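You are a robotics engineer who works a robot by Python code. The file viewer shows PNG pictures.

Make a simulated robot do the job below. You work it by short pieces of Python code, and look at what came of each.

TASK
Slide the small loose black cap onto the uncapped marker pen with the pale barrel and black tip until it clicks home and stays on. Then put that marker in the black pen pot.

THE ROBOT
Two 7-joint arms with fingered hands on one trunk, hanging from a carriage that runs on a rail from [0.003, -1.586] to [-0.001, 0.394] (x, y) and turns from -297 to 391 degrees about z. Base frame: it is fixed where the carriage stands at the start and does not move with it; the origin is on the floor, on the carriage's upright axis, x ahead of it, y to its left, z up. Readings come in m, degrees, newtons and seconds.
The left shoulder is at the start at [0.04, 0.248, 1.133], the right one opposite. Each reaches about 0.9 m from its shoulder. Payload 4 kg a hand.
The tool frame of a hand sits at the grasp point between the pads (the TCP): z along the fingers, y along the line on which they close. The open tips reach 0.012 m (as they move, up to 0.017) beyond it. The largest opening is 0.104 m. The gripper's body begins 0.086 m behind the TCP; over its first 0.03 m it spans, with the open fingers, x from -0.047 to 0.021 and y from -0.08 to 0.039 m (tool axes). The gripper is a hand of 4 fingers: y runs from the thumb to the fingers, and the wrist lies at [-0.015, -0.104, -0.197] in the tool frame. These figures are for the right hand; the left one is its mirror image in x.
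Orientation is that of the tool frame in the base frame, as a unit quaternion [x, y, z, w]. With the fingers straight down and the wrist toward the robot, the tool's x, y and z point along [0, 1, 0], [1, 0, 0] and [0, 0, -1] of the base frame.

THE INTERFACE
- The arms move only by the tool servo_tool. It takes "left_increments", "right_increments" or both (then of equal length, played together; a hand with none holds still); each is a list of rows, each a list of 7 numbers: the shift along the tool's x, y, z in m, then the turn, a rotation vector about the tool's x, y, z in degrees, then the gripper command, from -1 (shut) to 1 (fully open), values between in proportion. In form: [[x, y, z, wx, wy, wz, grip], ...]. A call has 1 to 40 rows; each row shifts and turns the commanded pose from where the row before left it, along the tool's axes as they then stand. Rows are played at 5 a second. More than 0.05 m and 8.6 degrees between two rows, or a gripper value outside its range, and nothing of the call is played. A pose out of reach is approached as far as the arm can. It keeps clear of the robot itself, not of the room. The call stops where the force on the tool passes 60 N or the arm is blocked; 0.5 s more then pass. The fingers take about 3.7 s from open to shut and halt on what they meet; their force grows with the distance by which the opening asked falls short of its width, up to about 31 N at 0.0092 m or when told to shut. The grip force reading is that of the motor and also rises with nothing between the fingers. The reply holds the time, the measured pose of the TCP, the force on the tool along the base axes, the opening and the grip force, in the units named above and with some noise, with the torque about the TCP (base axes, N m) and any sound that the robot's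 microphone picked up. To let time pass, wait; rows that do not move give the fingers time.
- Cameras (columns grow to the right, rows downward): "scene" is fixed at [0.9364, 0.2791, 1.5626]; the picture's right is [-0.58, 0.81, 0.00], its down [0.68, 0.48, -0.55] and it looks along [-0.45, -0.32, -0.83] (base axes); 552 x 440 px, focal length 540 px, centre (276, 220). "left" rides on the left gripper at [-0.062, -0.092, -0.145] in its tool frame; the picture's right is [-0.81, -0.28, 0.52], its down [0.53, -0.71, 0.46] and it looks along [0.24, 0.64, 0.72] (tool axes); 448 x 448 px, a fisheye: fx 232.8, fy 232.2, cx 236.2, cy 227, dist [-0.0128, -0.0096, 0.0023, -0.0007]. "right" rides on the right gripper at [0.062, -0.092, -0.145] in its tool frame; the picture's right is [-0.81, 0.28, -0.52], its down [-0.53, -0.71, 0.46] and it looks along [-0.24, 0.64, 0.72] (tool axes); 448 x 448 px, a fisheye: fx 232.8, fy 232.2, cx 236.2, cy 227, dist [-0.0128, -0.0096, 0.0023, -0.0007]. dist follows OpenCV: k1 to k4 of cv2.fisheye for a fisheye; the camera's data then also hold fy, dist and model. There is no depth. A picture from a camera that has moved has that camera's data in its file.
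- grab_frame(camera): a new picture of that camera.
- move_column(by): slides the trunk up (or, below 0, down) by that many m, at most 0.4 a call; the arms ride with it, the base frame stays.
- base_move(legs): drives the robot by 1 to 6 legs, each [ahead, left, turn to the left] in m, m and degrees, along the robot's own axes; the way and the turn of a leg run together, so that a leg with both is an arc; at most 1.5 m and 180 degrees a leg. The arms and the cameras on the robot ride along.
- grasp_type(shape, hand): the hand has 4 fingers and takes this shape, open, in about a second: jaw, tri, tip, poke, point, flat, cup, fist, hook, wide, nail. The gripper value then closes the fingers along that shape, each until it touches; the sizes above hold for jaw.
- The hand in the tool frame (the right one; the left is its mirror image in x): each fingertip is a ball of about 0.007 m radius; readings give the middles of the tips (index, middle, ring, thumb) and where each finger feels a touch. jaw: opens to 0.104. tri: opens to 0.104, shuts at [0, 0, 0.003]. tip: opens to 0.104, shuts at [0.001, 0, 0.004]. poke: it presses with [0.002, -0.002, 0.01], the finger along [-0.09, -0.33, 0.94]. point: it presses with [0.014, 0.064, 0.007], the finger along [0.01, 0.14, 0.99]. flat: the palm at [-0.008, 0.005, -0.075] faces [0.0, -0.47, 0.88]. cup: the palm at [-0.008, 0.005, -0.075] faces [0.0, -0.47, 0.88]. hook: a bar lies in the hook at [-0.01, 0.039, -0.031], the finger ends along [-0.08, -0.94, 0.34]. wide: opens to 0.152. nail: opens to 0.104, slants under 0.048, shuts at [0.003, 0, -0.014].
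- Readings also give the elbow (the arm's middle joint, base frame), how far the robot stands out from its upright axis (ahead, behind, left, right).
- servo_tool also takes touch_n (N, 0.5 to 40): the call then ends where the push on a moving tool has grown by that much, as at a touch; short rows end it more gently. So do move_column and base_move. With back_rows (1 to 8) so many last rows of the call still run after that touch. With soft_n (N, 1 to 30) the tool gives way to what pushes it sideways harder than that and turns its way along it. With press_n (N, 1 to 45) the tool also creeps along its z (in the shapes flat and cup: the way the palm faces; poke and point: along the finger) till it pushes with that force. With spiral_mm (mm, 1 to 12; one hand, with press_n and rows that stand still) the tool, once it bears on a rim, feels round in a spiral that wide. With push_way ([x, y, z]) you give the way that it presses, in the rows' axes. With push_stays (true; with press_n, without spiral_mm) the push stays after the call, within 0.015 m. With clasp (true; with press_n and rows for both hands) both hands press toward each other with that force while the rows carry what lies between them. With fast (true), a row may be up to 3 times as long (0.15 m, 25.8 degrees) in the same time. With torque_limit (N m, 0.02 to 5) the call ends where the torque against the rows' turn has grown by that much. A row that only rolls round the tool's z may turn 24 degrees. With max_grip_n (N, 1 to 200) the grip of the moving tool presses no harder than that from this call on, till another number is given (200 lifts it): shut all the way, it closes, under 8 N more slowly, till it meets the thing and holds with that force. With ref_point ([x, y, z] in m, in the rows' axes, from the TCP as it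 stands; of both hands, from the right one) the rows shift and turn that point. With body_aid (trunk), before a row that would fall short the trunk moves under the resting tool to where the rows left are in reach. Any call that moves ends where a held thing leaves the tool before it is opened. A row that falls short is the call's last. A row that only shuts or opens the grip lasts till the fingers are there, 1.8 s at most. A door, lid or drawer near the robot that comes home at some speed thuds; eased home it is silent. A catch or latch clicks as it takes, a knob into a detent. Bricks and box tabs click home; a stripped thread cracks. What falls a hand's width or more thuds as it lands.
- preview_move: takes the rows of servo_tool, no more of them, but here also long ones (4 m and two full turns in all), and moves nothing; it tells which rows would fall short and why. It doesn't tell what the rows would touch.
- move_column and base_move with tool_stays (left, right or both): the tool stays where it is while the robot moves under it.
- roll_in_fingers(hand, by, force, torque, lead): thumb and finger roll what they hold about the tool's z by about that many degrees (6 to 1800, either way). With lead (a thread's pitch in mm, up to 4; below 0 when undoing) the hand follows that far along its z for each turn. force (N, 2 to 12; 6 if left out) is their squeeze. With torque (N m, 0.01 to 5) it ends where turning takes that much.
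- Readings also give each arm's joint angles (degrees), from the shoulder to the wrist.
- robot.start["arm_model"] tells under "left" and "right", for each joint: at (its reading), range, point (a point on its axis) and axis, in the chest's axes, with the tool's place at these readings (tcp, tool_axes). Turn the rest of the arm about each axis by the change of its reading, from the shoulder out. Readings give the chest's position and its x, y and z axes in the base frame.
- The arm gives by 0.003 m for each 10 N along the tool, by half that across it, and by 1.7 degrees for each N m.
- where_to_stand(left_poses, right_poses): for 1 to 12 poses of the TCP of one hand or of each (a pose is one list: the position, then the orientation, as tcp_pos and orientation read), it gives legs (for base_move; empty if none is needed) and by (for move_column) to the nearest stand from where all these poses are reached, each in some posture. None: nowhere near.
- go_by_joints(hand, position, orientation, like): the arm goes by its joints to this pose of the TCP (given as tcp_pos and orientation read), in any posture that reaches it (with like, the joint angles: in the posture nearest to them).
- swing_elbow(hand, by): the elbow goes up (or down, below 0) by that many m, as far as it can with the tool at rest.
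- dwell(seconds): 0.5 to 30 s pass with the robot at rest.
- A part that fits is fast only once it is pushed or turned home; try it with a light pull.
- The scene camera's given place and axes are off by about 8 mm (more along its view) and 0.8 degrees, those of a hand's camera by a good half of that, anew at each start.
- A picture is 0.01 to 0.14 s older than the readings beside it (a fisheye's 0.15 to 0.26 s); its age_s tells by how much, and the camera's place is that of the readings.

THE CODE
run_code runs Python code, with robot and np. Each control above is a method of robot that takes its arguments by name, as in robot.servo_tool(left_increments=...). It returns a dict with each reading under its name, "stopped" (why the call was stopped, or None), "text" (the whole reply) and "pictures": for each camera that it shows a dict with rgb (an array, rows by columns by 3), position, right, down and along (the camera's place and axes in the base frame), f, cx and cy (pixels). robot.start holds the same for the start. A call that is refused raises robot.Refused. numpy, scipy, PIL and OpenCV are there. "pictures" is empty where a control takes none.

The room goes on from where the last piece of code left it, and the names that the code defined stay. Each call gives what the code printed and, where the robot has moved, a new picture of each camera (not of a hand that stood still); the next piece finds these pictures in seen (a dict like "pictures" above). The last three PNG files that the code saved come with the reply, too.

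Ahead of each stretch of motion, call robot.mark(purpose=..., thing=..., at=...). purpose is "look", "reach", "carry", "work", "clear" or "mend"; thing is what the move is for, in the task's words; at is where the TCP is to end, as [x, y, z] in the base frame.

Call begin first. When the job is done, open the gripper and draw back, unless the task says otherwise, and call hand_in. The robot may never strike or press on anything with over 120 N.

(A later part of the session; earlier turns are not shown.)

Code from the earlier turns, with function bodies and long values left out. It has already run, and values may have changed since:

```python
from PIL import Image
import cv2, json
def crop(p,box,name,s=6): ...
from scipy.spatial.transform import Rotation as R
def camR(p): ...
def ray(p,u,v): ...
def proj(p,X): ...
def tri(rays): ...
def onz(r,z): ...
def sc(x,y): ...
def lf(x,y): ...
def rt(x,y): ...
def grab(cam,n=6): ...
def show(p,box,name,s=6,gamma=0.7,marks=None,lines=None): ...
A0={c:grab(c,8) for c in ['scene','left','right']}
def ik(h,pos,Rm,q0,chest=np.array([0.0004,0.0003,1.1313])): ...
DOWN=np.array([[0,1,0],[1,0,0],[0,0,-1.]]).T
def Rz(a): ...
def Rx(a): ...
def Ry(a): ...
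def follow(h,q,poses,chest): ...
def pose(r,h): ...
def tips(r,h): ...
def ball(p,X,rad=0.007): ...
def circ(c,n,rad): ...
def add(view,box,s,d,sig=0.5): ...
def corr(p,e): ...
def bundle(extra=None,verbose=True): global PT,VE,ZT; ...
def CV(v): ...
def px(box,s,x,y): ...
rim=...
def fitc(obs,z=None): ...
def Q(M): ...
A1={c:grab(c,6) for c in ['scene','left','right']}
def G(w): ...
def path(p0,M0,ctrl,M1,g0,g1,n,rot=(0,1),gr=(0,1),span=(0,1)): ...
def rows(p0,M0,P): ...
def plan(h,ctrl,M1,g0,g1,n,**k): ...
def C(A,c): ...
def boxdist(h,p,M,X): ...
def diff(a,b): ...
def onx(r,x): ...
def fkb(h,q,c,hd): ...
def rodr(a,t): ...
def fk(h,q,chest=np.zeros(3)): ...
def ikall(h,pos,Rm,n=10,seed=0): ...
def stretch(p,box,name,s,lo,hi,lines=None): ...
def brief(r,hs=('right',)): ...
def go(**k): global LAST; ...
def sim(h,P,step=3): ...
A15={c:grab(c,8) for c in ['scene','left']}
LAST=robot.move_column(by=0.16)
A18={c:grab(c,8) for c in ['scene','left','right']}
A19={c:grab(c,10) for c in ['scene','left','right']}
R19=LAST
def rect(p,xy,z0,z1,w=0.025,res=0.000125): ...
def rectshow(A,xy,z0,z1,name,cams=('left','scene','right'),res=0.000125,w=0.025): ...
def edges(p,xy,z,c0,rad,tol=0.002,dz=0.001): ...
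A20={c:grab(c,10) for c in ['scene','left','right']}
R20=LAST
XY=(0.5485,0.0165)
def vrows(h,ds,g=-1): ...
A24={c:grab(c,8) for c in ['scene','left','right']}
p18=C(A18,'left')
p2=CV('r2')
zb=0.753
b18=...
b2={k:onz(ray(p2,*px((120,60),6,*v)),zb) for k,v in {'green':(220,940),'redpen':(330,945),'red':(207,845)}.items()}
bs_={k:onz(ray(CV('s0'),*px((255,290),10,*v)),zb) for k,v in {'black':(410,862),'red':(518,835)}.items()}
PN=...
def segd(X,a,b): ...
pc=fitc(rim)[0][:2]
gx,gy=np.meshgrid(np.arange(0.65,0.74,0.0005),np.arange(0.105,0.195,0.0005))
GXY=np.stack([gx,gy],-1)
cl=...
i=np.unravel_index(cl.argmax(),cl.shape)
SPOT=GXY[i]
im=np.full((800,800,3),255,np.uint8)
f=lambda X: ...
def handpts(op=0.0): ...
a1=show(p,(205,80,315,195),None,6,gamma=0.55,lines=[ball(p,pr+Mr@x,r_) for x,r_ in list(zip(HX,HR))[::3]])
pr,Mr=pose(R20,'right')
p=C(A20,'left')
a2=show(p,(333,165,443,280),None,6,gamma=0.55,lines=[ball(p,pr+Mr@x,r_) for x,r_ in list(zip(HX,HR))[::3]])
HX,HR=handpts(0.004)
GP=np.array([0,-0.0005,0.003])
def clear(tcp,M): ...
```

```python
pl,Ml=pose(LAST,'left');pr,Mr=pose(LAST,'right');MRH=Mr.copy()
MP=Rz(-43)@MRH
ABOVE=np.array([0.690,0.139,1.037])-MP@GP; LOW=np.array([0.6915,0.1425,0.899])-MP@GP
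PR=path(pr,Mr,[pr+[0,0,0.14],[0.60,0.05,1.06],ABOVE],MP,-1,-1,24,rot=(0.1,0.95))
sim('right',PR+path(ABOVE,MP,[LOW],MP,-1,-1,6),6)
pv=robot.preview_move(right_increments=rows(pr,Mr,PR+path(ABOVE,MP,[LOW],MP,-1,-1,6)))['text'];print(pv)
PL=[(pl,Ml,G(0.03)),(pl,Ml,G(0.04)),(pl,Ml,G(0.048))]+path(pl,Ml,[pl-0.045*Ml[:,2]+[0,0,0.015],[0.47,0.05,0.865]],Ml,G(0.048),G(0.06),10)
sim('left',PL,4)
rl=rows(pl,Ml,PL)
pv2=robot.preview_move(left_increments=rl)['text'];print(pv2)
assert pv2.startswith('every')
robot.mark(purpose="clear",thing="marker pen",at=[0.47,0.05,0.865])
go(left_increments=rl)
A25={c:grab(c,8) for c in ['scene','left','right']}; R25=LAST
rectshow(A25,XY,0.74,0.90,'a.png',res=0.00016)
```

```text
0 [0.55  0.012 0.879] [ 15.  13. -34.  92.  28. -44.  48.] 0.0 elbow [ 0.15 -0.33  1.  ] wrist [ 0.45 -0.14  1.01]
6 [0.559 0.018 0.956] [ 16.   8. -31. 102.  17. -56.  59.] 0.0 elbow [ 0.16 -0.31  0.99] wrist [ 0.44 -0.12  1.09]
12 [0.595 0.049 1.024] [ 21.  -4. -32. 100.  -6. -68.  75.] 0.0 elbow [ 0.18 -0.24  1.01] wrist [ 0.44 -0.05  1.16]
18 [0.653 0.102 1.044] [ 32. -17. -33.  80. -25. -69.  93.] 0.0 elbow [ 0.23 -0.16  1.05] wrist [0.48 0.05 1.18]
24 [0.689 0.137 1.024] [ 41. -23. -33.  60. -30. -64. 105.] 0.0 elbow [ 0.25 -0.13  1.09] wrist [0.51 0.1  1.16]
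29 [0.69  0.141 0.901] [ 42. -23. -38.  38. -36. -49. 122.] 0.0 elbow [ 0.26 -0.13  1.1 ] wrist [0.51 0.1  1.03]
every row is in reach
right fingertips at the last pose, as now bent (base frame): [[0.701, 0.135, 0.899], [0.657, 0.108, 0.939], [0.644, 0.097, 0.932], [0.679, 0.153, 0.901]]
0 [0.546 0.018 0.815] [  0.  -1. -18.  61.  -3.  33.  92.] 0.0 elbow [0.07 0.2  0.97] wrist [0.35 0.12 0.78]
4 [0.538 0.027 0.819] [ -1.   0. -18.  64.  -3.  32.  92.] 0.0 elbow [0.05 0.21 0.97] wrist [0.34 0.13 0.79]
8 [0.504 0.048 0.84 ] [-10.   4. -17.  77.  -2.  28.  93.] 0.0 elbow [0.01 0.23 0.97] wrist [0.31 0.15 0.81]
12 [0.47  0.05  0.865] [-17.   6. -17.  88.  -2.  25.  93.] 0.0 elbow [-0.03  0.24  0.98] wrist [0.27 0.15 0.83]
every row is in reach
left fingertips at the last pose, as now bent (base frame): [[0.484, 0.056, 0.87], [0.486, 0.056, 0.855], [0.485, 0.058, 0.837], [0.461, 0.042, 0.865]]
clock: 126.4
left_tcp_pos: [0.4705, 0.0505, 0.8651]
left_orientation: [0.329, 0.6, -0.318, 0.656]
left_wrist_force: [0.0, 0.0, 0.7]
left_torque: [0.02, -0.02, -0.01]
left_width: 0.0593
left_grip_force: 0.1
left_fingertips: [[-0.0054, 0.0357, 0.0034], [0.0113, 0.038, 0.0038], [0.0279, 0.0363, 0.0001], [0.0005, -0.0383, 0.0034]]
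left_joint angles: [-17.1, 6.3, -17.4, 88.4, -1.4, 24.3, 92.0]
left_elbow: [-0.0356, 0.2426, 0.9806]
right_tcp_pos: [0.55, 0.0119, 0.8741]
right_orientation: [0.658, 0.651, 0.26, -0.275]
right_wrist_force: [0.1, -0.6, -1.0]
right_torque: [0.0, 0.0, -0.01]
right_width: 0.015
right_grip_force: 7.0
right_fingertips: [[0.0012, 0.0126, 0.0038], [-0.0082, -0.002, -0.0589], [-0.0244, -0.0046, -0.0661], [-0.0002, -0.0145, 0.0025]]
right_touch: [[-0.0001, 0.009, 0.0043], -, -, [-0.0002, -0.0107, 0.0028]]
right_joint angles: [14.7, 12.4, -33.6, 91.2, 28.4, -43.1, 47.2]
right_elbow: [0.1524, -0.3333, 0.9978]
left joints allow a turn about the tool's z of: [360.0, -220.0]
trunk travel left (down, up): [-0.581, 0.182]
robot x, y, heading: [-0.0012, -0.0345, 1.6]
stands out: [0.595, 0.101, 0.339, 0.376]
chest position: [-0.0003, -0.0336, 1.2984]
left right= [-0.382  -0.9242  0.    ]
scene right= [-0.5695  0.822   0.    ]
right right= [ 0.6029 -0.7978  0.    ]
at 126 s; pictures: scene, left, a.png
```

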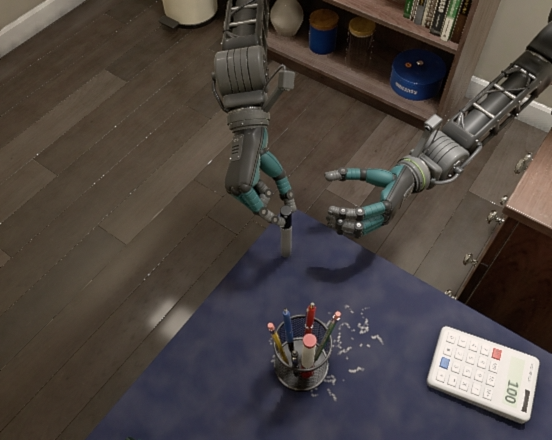

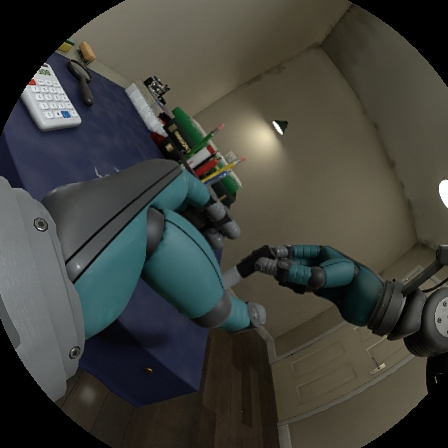

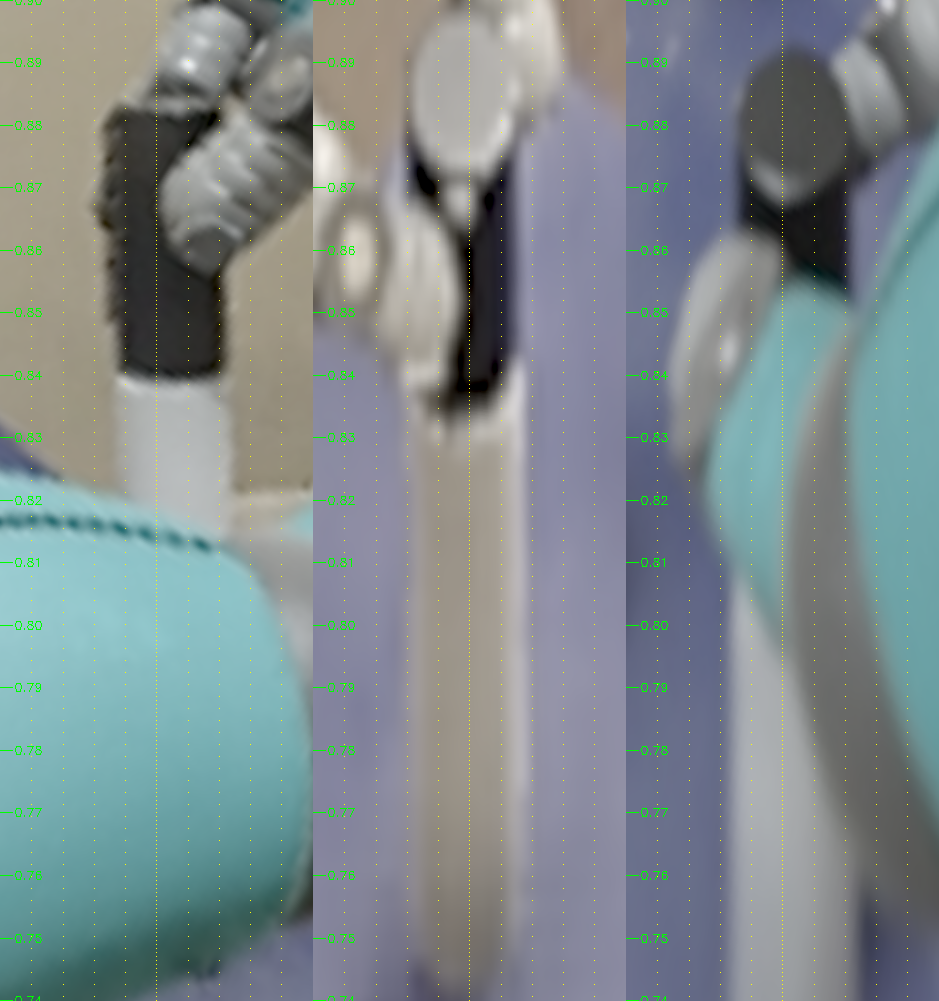

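```python
pL=C(A25,'left');zz=[0.845,0.842,0.836,0.832,0.828,0.824]
cs=[edges(pL,XY,z,0.003,0.009,tol=0.002,dz=0.0015) for z in zz];print(np.round(cs,2))
sl=np.polyfit(zz,[c_[0]/1000 for c_ in cs],1)[0];print('slope',sl)
sl=float(np.clip(sl,-0.055,0))
ax=np.array([-0.822*sl/0.84,-0.5695*sl/0.84,1]);Rc=R.from_rotvec(np.cross(ax,[0,0,1])).as_matrix()
pr,Mr=pose(LAST,'right')
MP=Rz(-43)@Rc@Mr
ABOVE=np.array([0.690,0.139,1.037])-MP@GP; LOW=np.array([0.6915,0.1425,0.899])-MP@GP
PR=path(pr,Mr,[pr+[0,0,0.14],[0.60,0.05,1.06],ABOVE],MP,-1,-1,24,rot=(0.1,0.95))
pv=robot.preview_move(right_increments=rows(pr,Mr,PR+path(ABOVE,MP,[LOW],MP,-1,-1,6)))['text'];print(pv)
assert pv.startswith('every')
robot.mark(purpose="carry",thing="marker into the black pen pot",at=list(map(float,LOW)))
LAST=robot.servo_tool(right_increments=rows(pr,Mr,PR));brief(LAST)
A26={c:grab(c,8) for c in ['scene','left','right']}; R26=LAST
XP=(0.6915,0.1425)
rectshow(A26,XP,0.83,1.06,'a.png',res=0.00022,w=0.045)
```

```text
[[ 2.48 17.45]
 [ 2.58 17.55]
 [ 2.38 18.25]
 [ 2.83 18.05]
 [ 2.78 18.45]
 [ 2.98 17.45]]
slope -0.022824427480917293
every row is in reach
right fingertips at the last pose, as now bent (base frame): [[0.702, 0.135, 0.898], [0.656, 0.108, 0.936], [0.643, 0.097, 0.929], [0.68, 0.153, 0.898]]
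clock: 131.5
right_tcp_pos: [0.6883, 0.1376, 1.039]
right_orientation: [0.846, 0.369, 0.352, -0.155]
right_wrist_force: [0.3, -0.3, -0.7]
right_torque: [-0.01, 0.0, 0.01]
right_width: 0.015
right_grip_force: 6.8
right_fingertips: [[0.0012, 0.0126, 0.0038], [-0.0082, -0.002, -0.0589], [-0.0244, -0.0046, -0.0661], [-0.0002, -0.0145, 0.0025]]
right_touch: [[-0.0004, 0.0093, 0.0035], -, -, [0.0011, -0.0099, 0.0024]]
right_joint angles: [57.7, -8.5, -64.1, 61.4, -2.4, -70.9, 125.2]
right_elbow: [0.3208, -0.1987, 1.1397]
right joints allow a turn about the tool's z of: [50.0, -170.0]
trunk travel left (down, up): [-0.581, 0.182]
robot x, y, heading: [-0.0012, -0.0345, 1.6]
stands out: [0.718, 0.101, 0.339, 0.312]
chest position: [-0.0003, -0.0335, 1.2988]
left right= [ 0.0746 -0.9972  0.    ]
scene right= [-0.5035  0.864   0.    ]
right right= [-0.0992 -0.9951  0.    ]
at 132 s; pictures: scene, right, a.png
```

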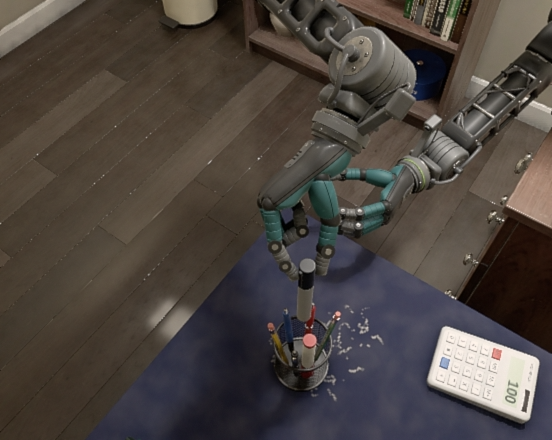

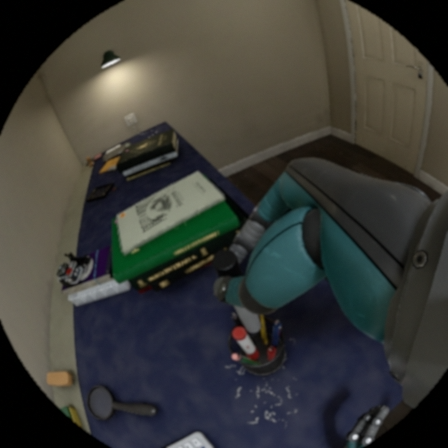

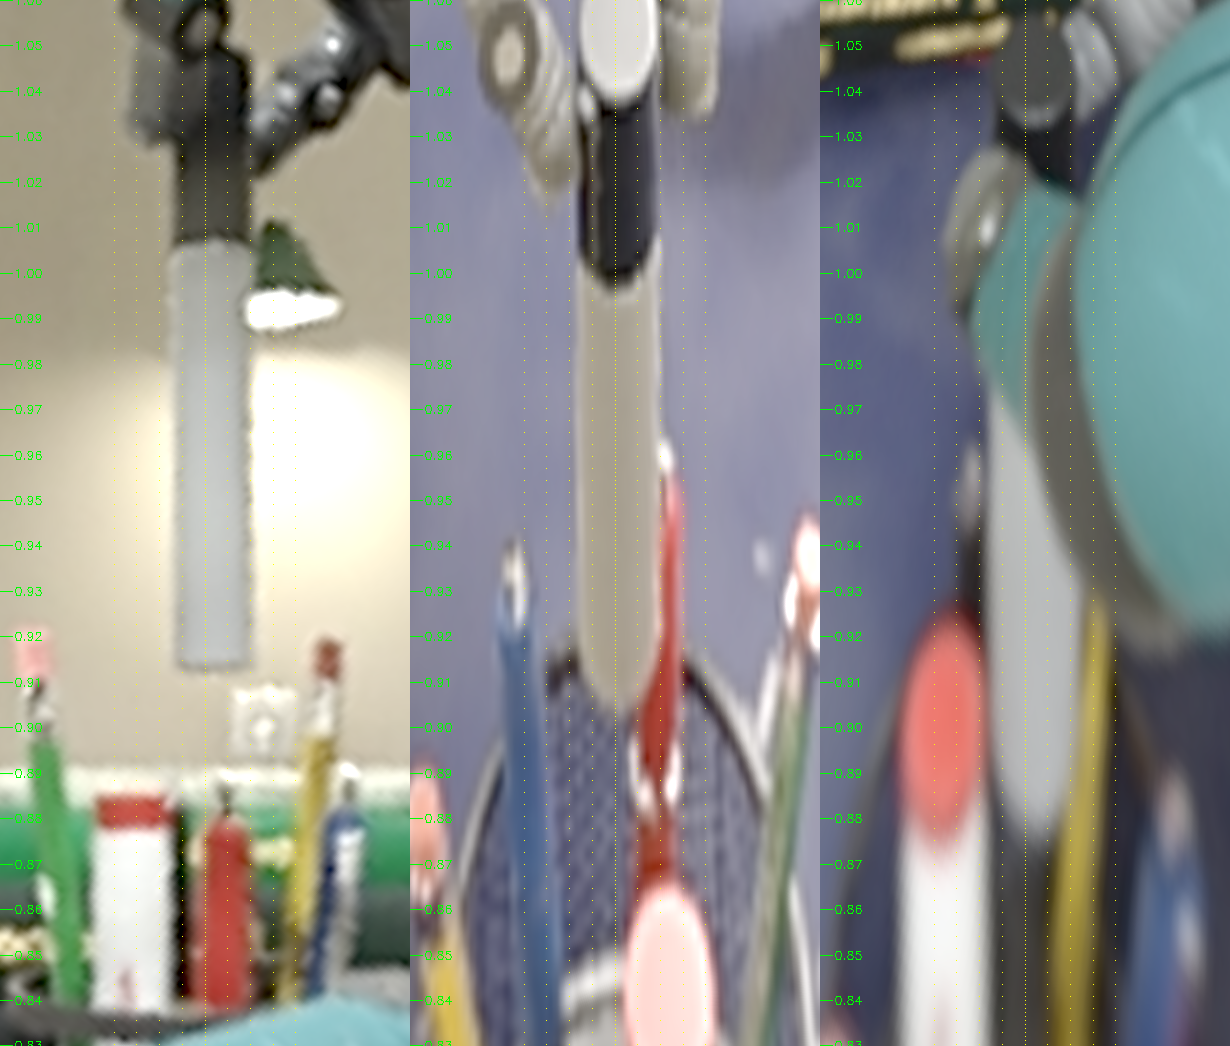

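```python
pr,Mr=pose(LAST,'right')
rr=vrows('right',[-0.005]*25+[-0.004,-0.004,-0.003,-0.002])
LAST=robot.servo_tool(right_increments=rr,touch_n=1.5);brief(LAST)
A27={c:grab(c,8) for c in ['scene','left','right']}; R27=LAST
rectshow(A27,XP,0.73,0.96,'a.png',res=0.00022,w=0.05)
show(A27['scene'],(245,270,365,400),'b.png',8,gamma=0.55)
```

```text
clock: 138.0
right_tcp_pos: [0.6875, 0.1368, 0.8991]
right_orientation: [0.847, 0.368, 0.352, -0.154]
right_wrist_force: [0.3, 0.0, -0.3]
right_torque: [-0.02, -0.02, 0.05]
right_width: 0.0158
right_grip_force: 6.9
right_fingertips: [[0.0012, 0.0126, 0.0038], [-0.0082, -0.002, -0.0589], [-0.0244, -0.0046, -0.0661], [0.0003, -0.0147, 0.002]]
right_touch: [[0.0013, 0.0096, 0.0039], -, -, [0.0014, -0.0085, 0.0028]]
right_joint angles: [58.6, -12.6, -86.3, 40.7, 2.6, -54.5, 144.8]
right_elbow: [0.3107, -0.1719, 1.1403]
right joints allow a turn about the tool's z of: [30.0, -80.0]
trunk travel left (down, up): [-0.581, 0.182]
robot x, y, heading: [-0.0012, -0.0345, 1.6]
stands out: [0.717, 0.1, 0.339, 0.316]
chest position: [0.0004, -0.0338, 1.2988]
left right= [ 0.0749 -0.9972  0.    ]
scene right= [-0.5035  0.864   0.    ]
right right= [-0.0819 -0.9966  0.    ]
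at 138 s; pictures: scene, right, a.png, b.png
```

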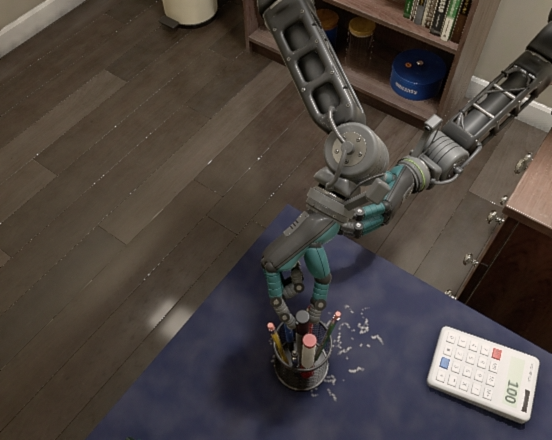

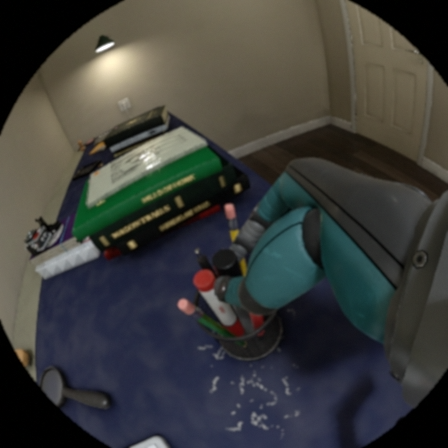

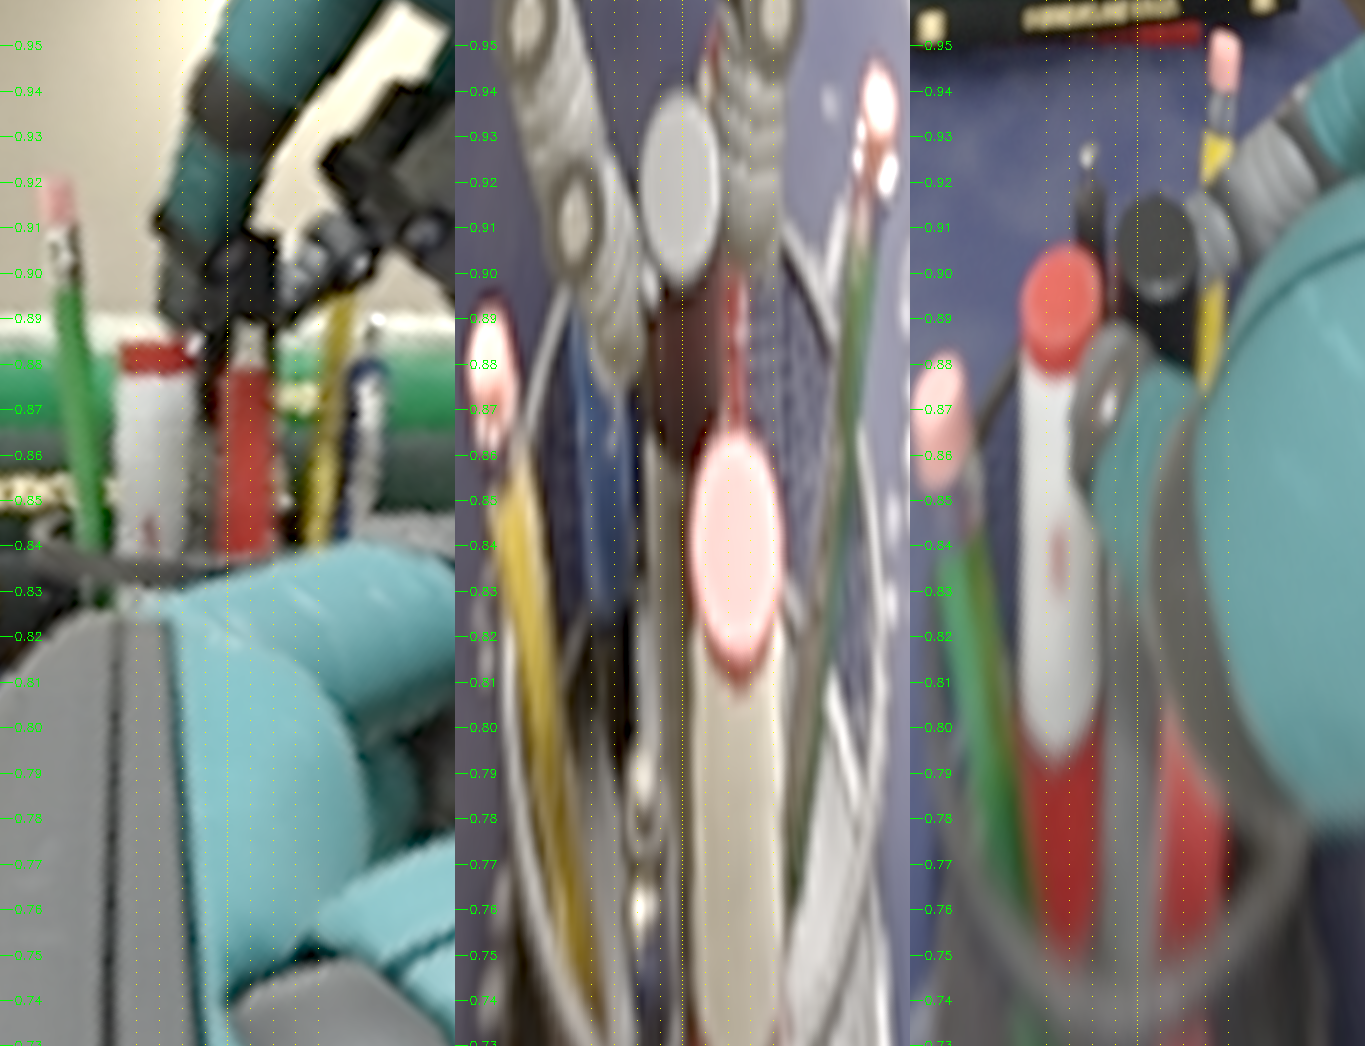

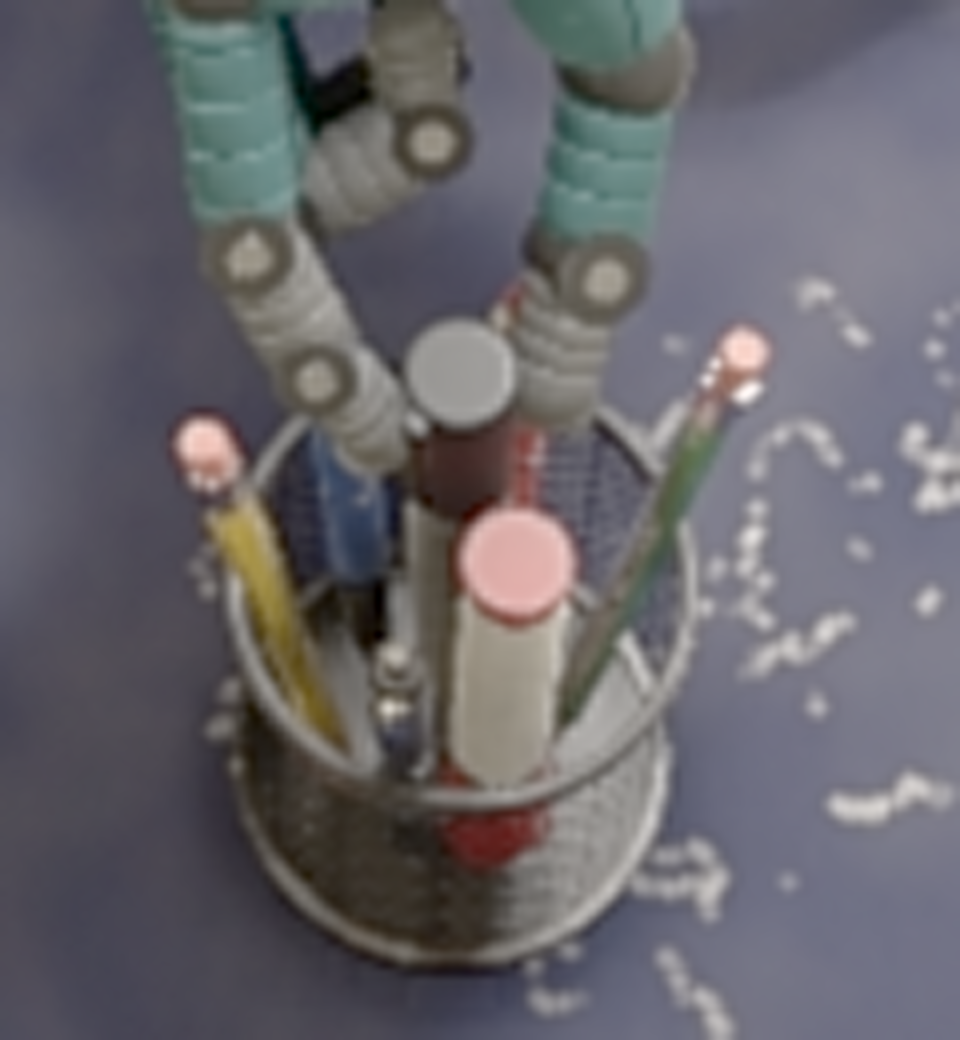

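```python
robot.mark(purpose="clear",thing="marker in the black pen pot",at=[0.60,0.02,1.03])
LAST=robot.servo_tool(right_increments=[[0,0,0,0,0,0,G(0.019)],[0,0,0,0,0,0,G(0.025)],[0,0,0,0,0,0,G(0.025)]]);brief(LAST)
A28={c:grab(c,4) for c in ['scene','left','right']}; R28=LAST
rectshow(A28,XP,0.73,0.96,'a.png',res=0.00022,w=0.05)
show(A28['scene'],(245,270,365,400),'b.png',8,gamma=0.55)
```

```text
clock: 139.5
right_tcp_pos: [0.6877, 0.1369, 0.8994]
right_orientation: [0.847, 0.368, 0.352, -0.154]
right_wrist_force: [-0.2, 0.3, 0.4]
right_mean force: [-0.14, 0.08, -0.28]
right_torque: [-0.01, 0.01, 0.01]
right_width: 0.0248
right_grip_force: 0.0
right_fingertips: [[-0.0007, 0.0199, 0.0043], [-0.0089, -0.0032, -0.051], [-0.025, -0.0069, -0.0562], [0.0002, -0.02, 0.0029]]
right_joint angles: [58.6, -12.6, -86.3, 40.7, 2.6, -54.5, 144.8]
right_elbow: [0.3107, -0.1719, 1.1403]
right joints allow a turn about the tool's z of: [30.0, -80.0]
trunk travel left (down, up): [-0.581, 0.182]
robot x, y, heading: [-0.0012, -0.0345, 1.6]
stands out: [0.721, 0.1, 0.339, 0.316]
chest position: [0.0004, -0.0337, 1.2988]
left right= [ 0.0744 -0.9972  0.    ]
scene right= [-0.5035  0.864   0.    ]
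right right= [-0.0828 -0.9966  0.    ]
at 140 s; pictures: scene, right, a.png, b.png
```

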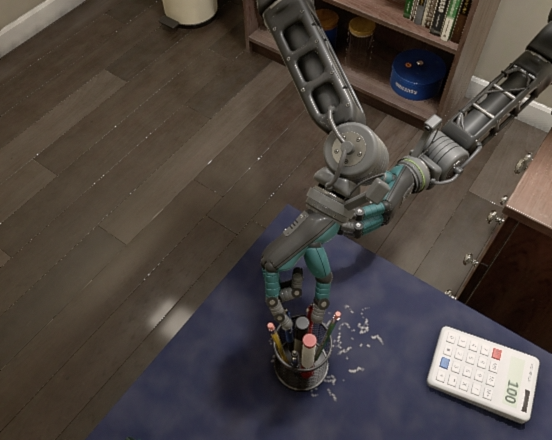

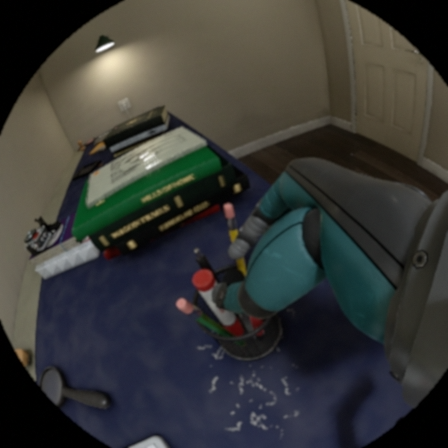

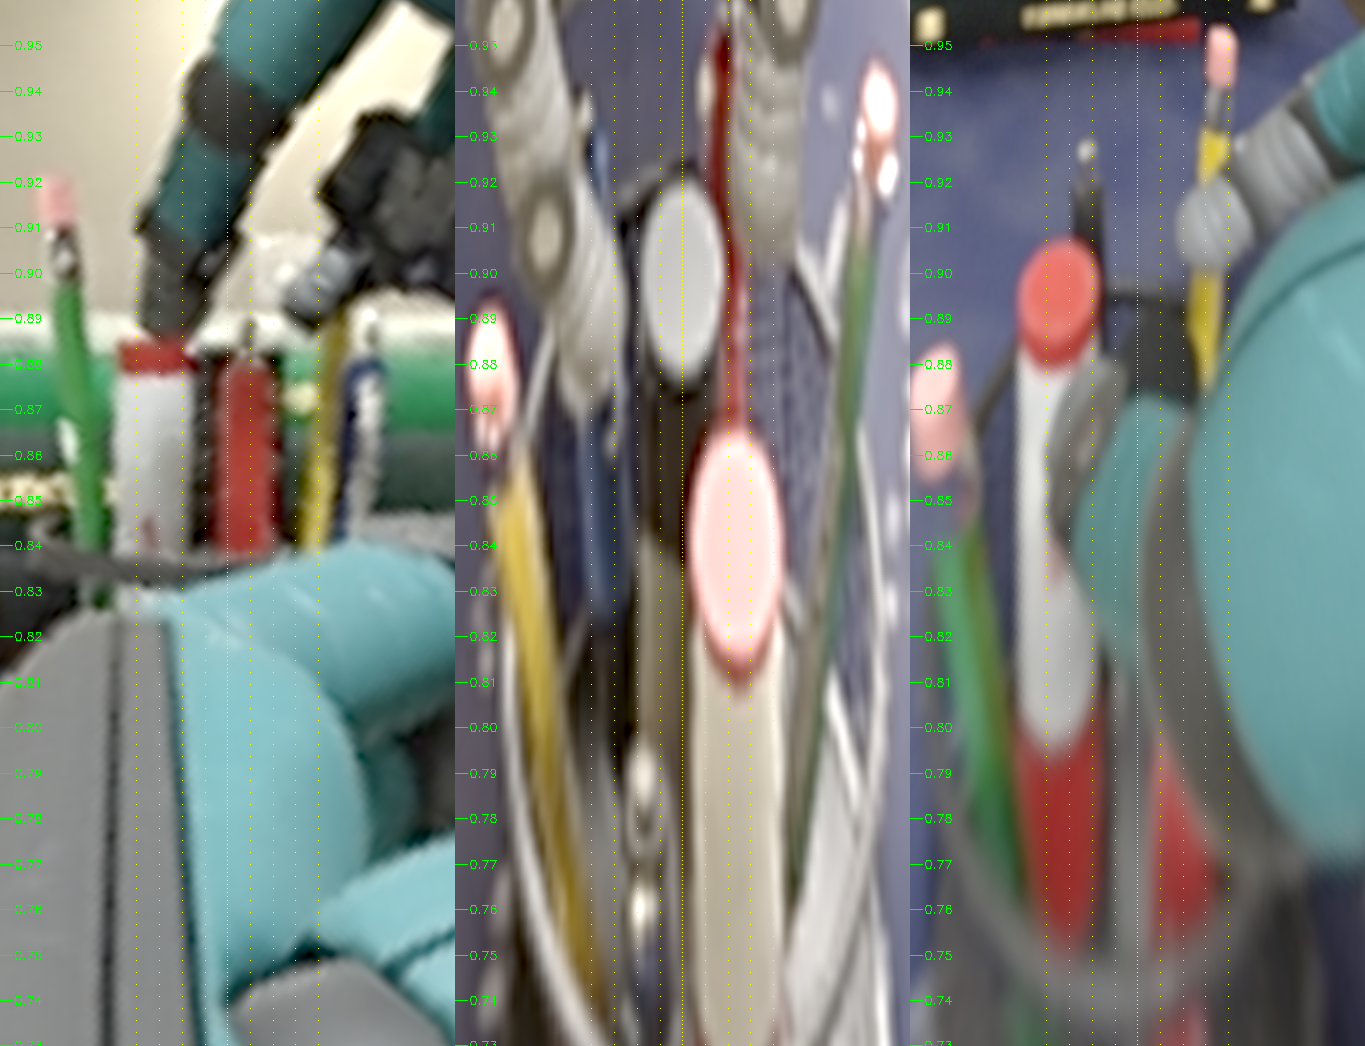

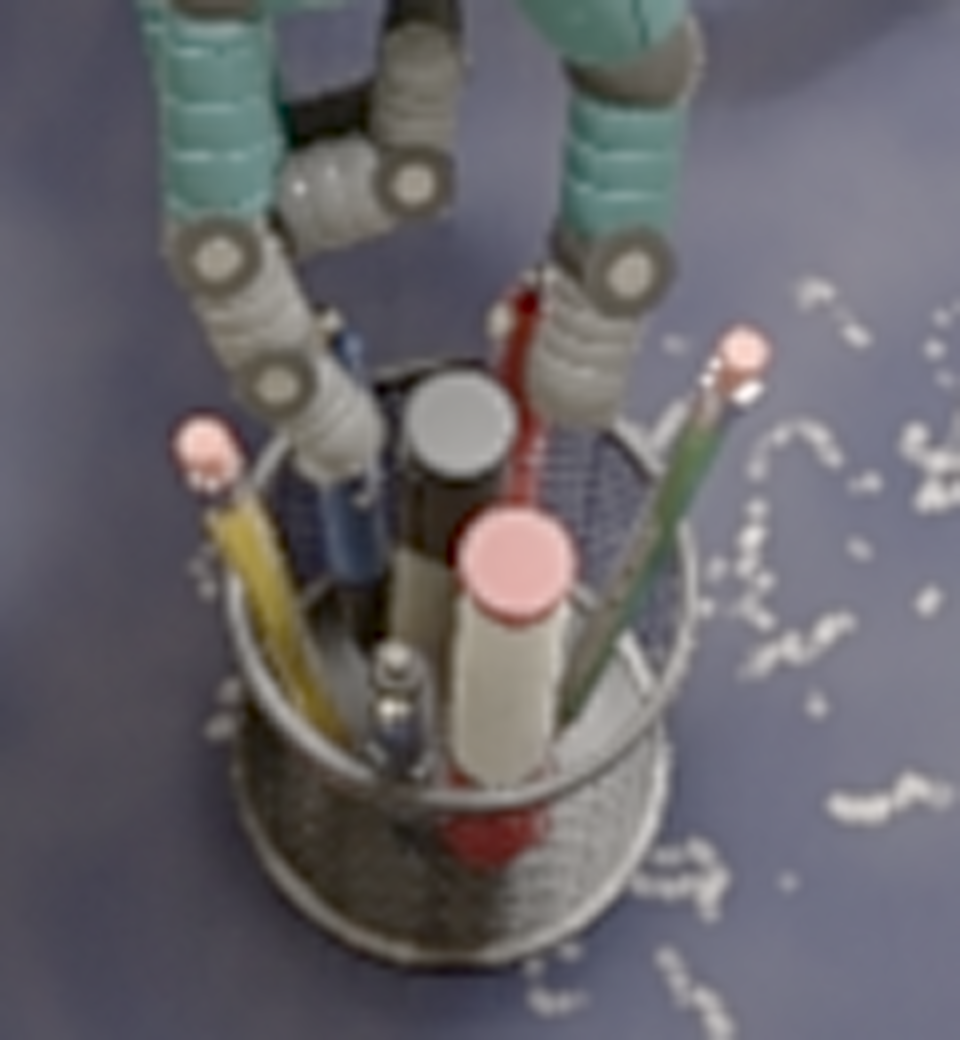

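```python
pr,Mr=pose(LAST,'right')
rr=plan('right',[pr+[0,0,0.08],pr+[-0.02,-0.03,0.12],[0.61,0.0,1.03]],Rz(25)@Mr,G(0.025),G(0.07),14,rot=(0.35,1),gr=(0.4,1))
LAST=robot.servo_tool(right_increments=rr);brief(LAST)
A29={c:grab(c,8) for c in ['scene','left','right']}
Image.fromarray(np.hstack([show(A0['scene'],(255,290,365,400),None,6,gamma=0.55),show(A29['scene'],(255,290,365,400),None,6,gamma=0.55)])).save('a.png')
p=C(A29,'right');u,v=proj(p,np.array([0.692,0.143,0.85]))[0].astype(int)
show(p,(max(0,u-60),v-60,u+60,v+60),'b.png',8,gamma=0.5)
Image.fromarray(cv2.resize(diff(A29['scene'],A1['scene']),None,fx=2,fy=2)).save('c.png')
```

```text
clock: 142.9
right_tcp_pos: [0.6103, 0.0003, 1.0302]
right_orientation: [0.746, 0.543, 0.314, -0.225]
right_wrist_force: [0.5, -0.7, -0.1]
right_torque: [0.05, -0.01, 0.02]
right_width: 0.0707
right_grip_force: 0.1
right_fingertips: [[0.0003, 0.0415, 0.0048], [-0.0093, -0.004, -0.0476], [-0.0251, -0.0074, -0.0552], [-0.0002, -0.0428, 0.0034]]
right_joint angles: [66.5, 34.2, -84.2, 102.6, 21.6, -51.5, 122.3]
right_elbow: [0.3151, -0.4318, 1.188]
right joints allow a turn about the tool's z of: [110.0, -360.0]
trunk travel left (down, up): [-0.581, 0.182]
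robot x, y, heading: [-0.0012, -0.0345, 1.6]
stands out: [0.663, 0.1, 0.339, 0.473]
chest position: [0.0004, -0.0337, 1.2983]
at 143 s; pictures: scene, right, a.png, b.png, c.png
```

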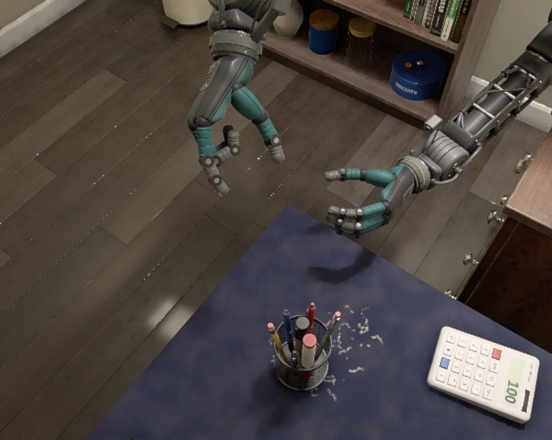

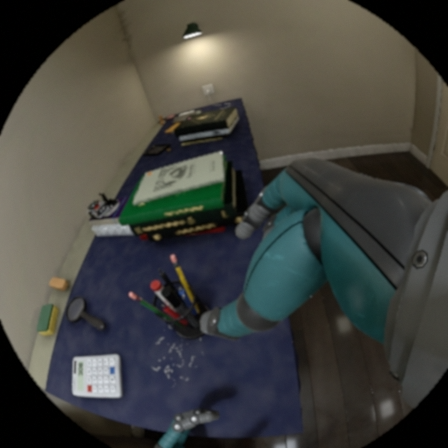

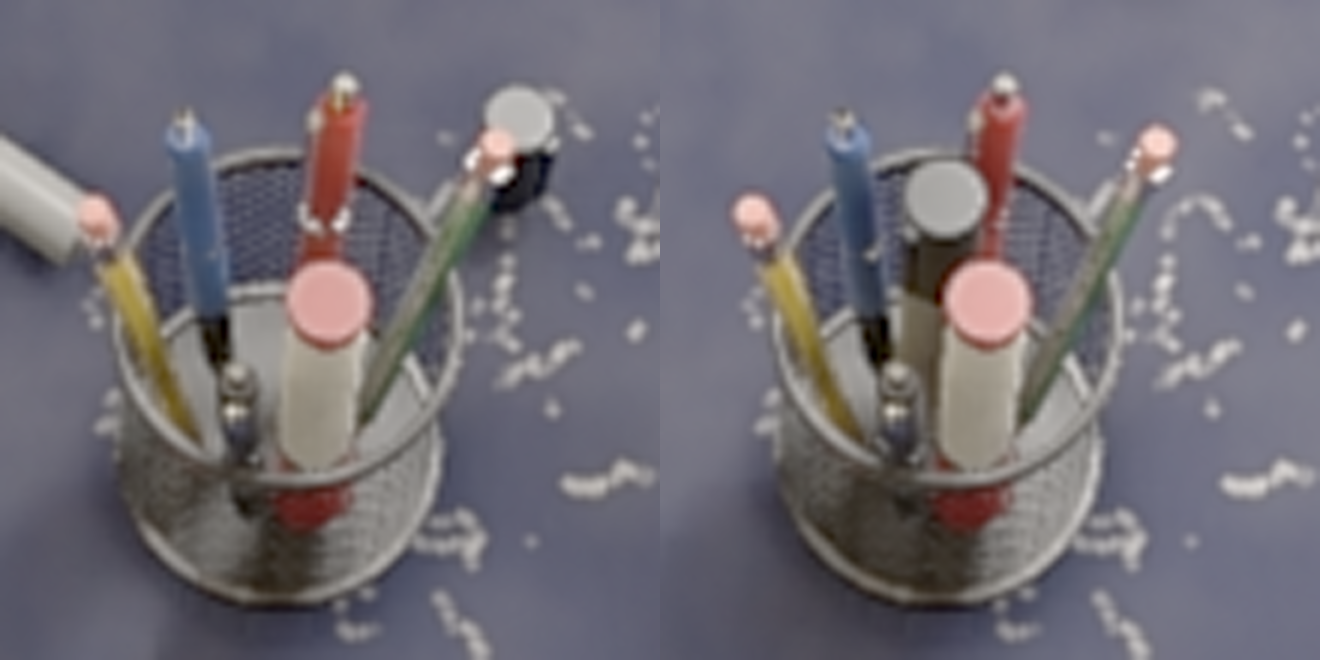

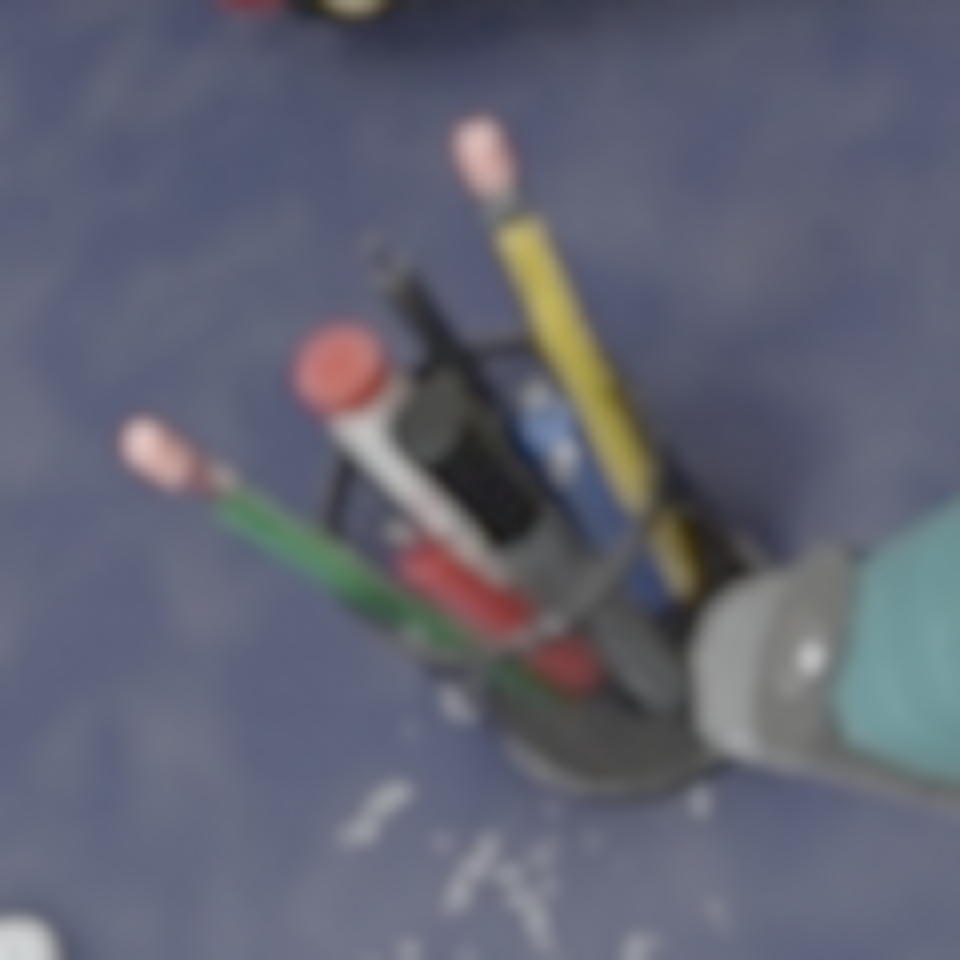

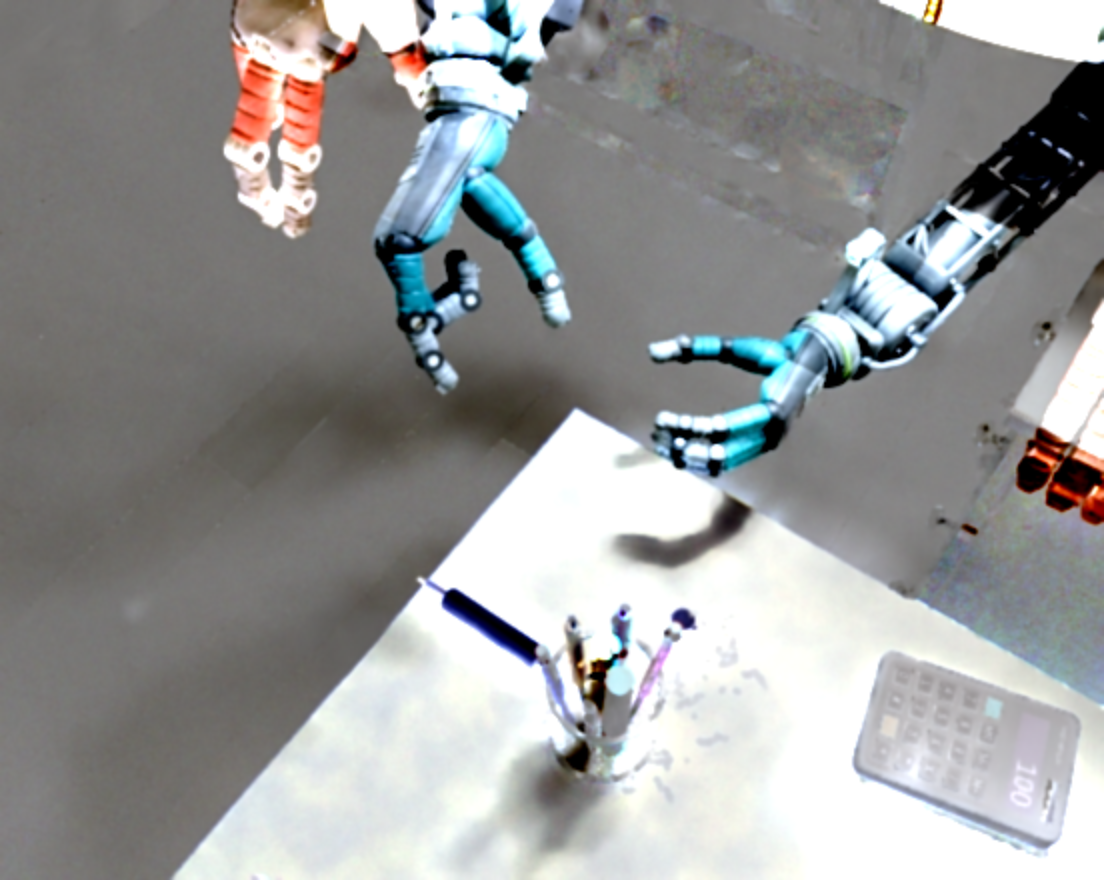

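Request:
hand_in()

```text
Handed in.
```

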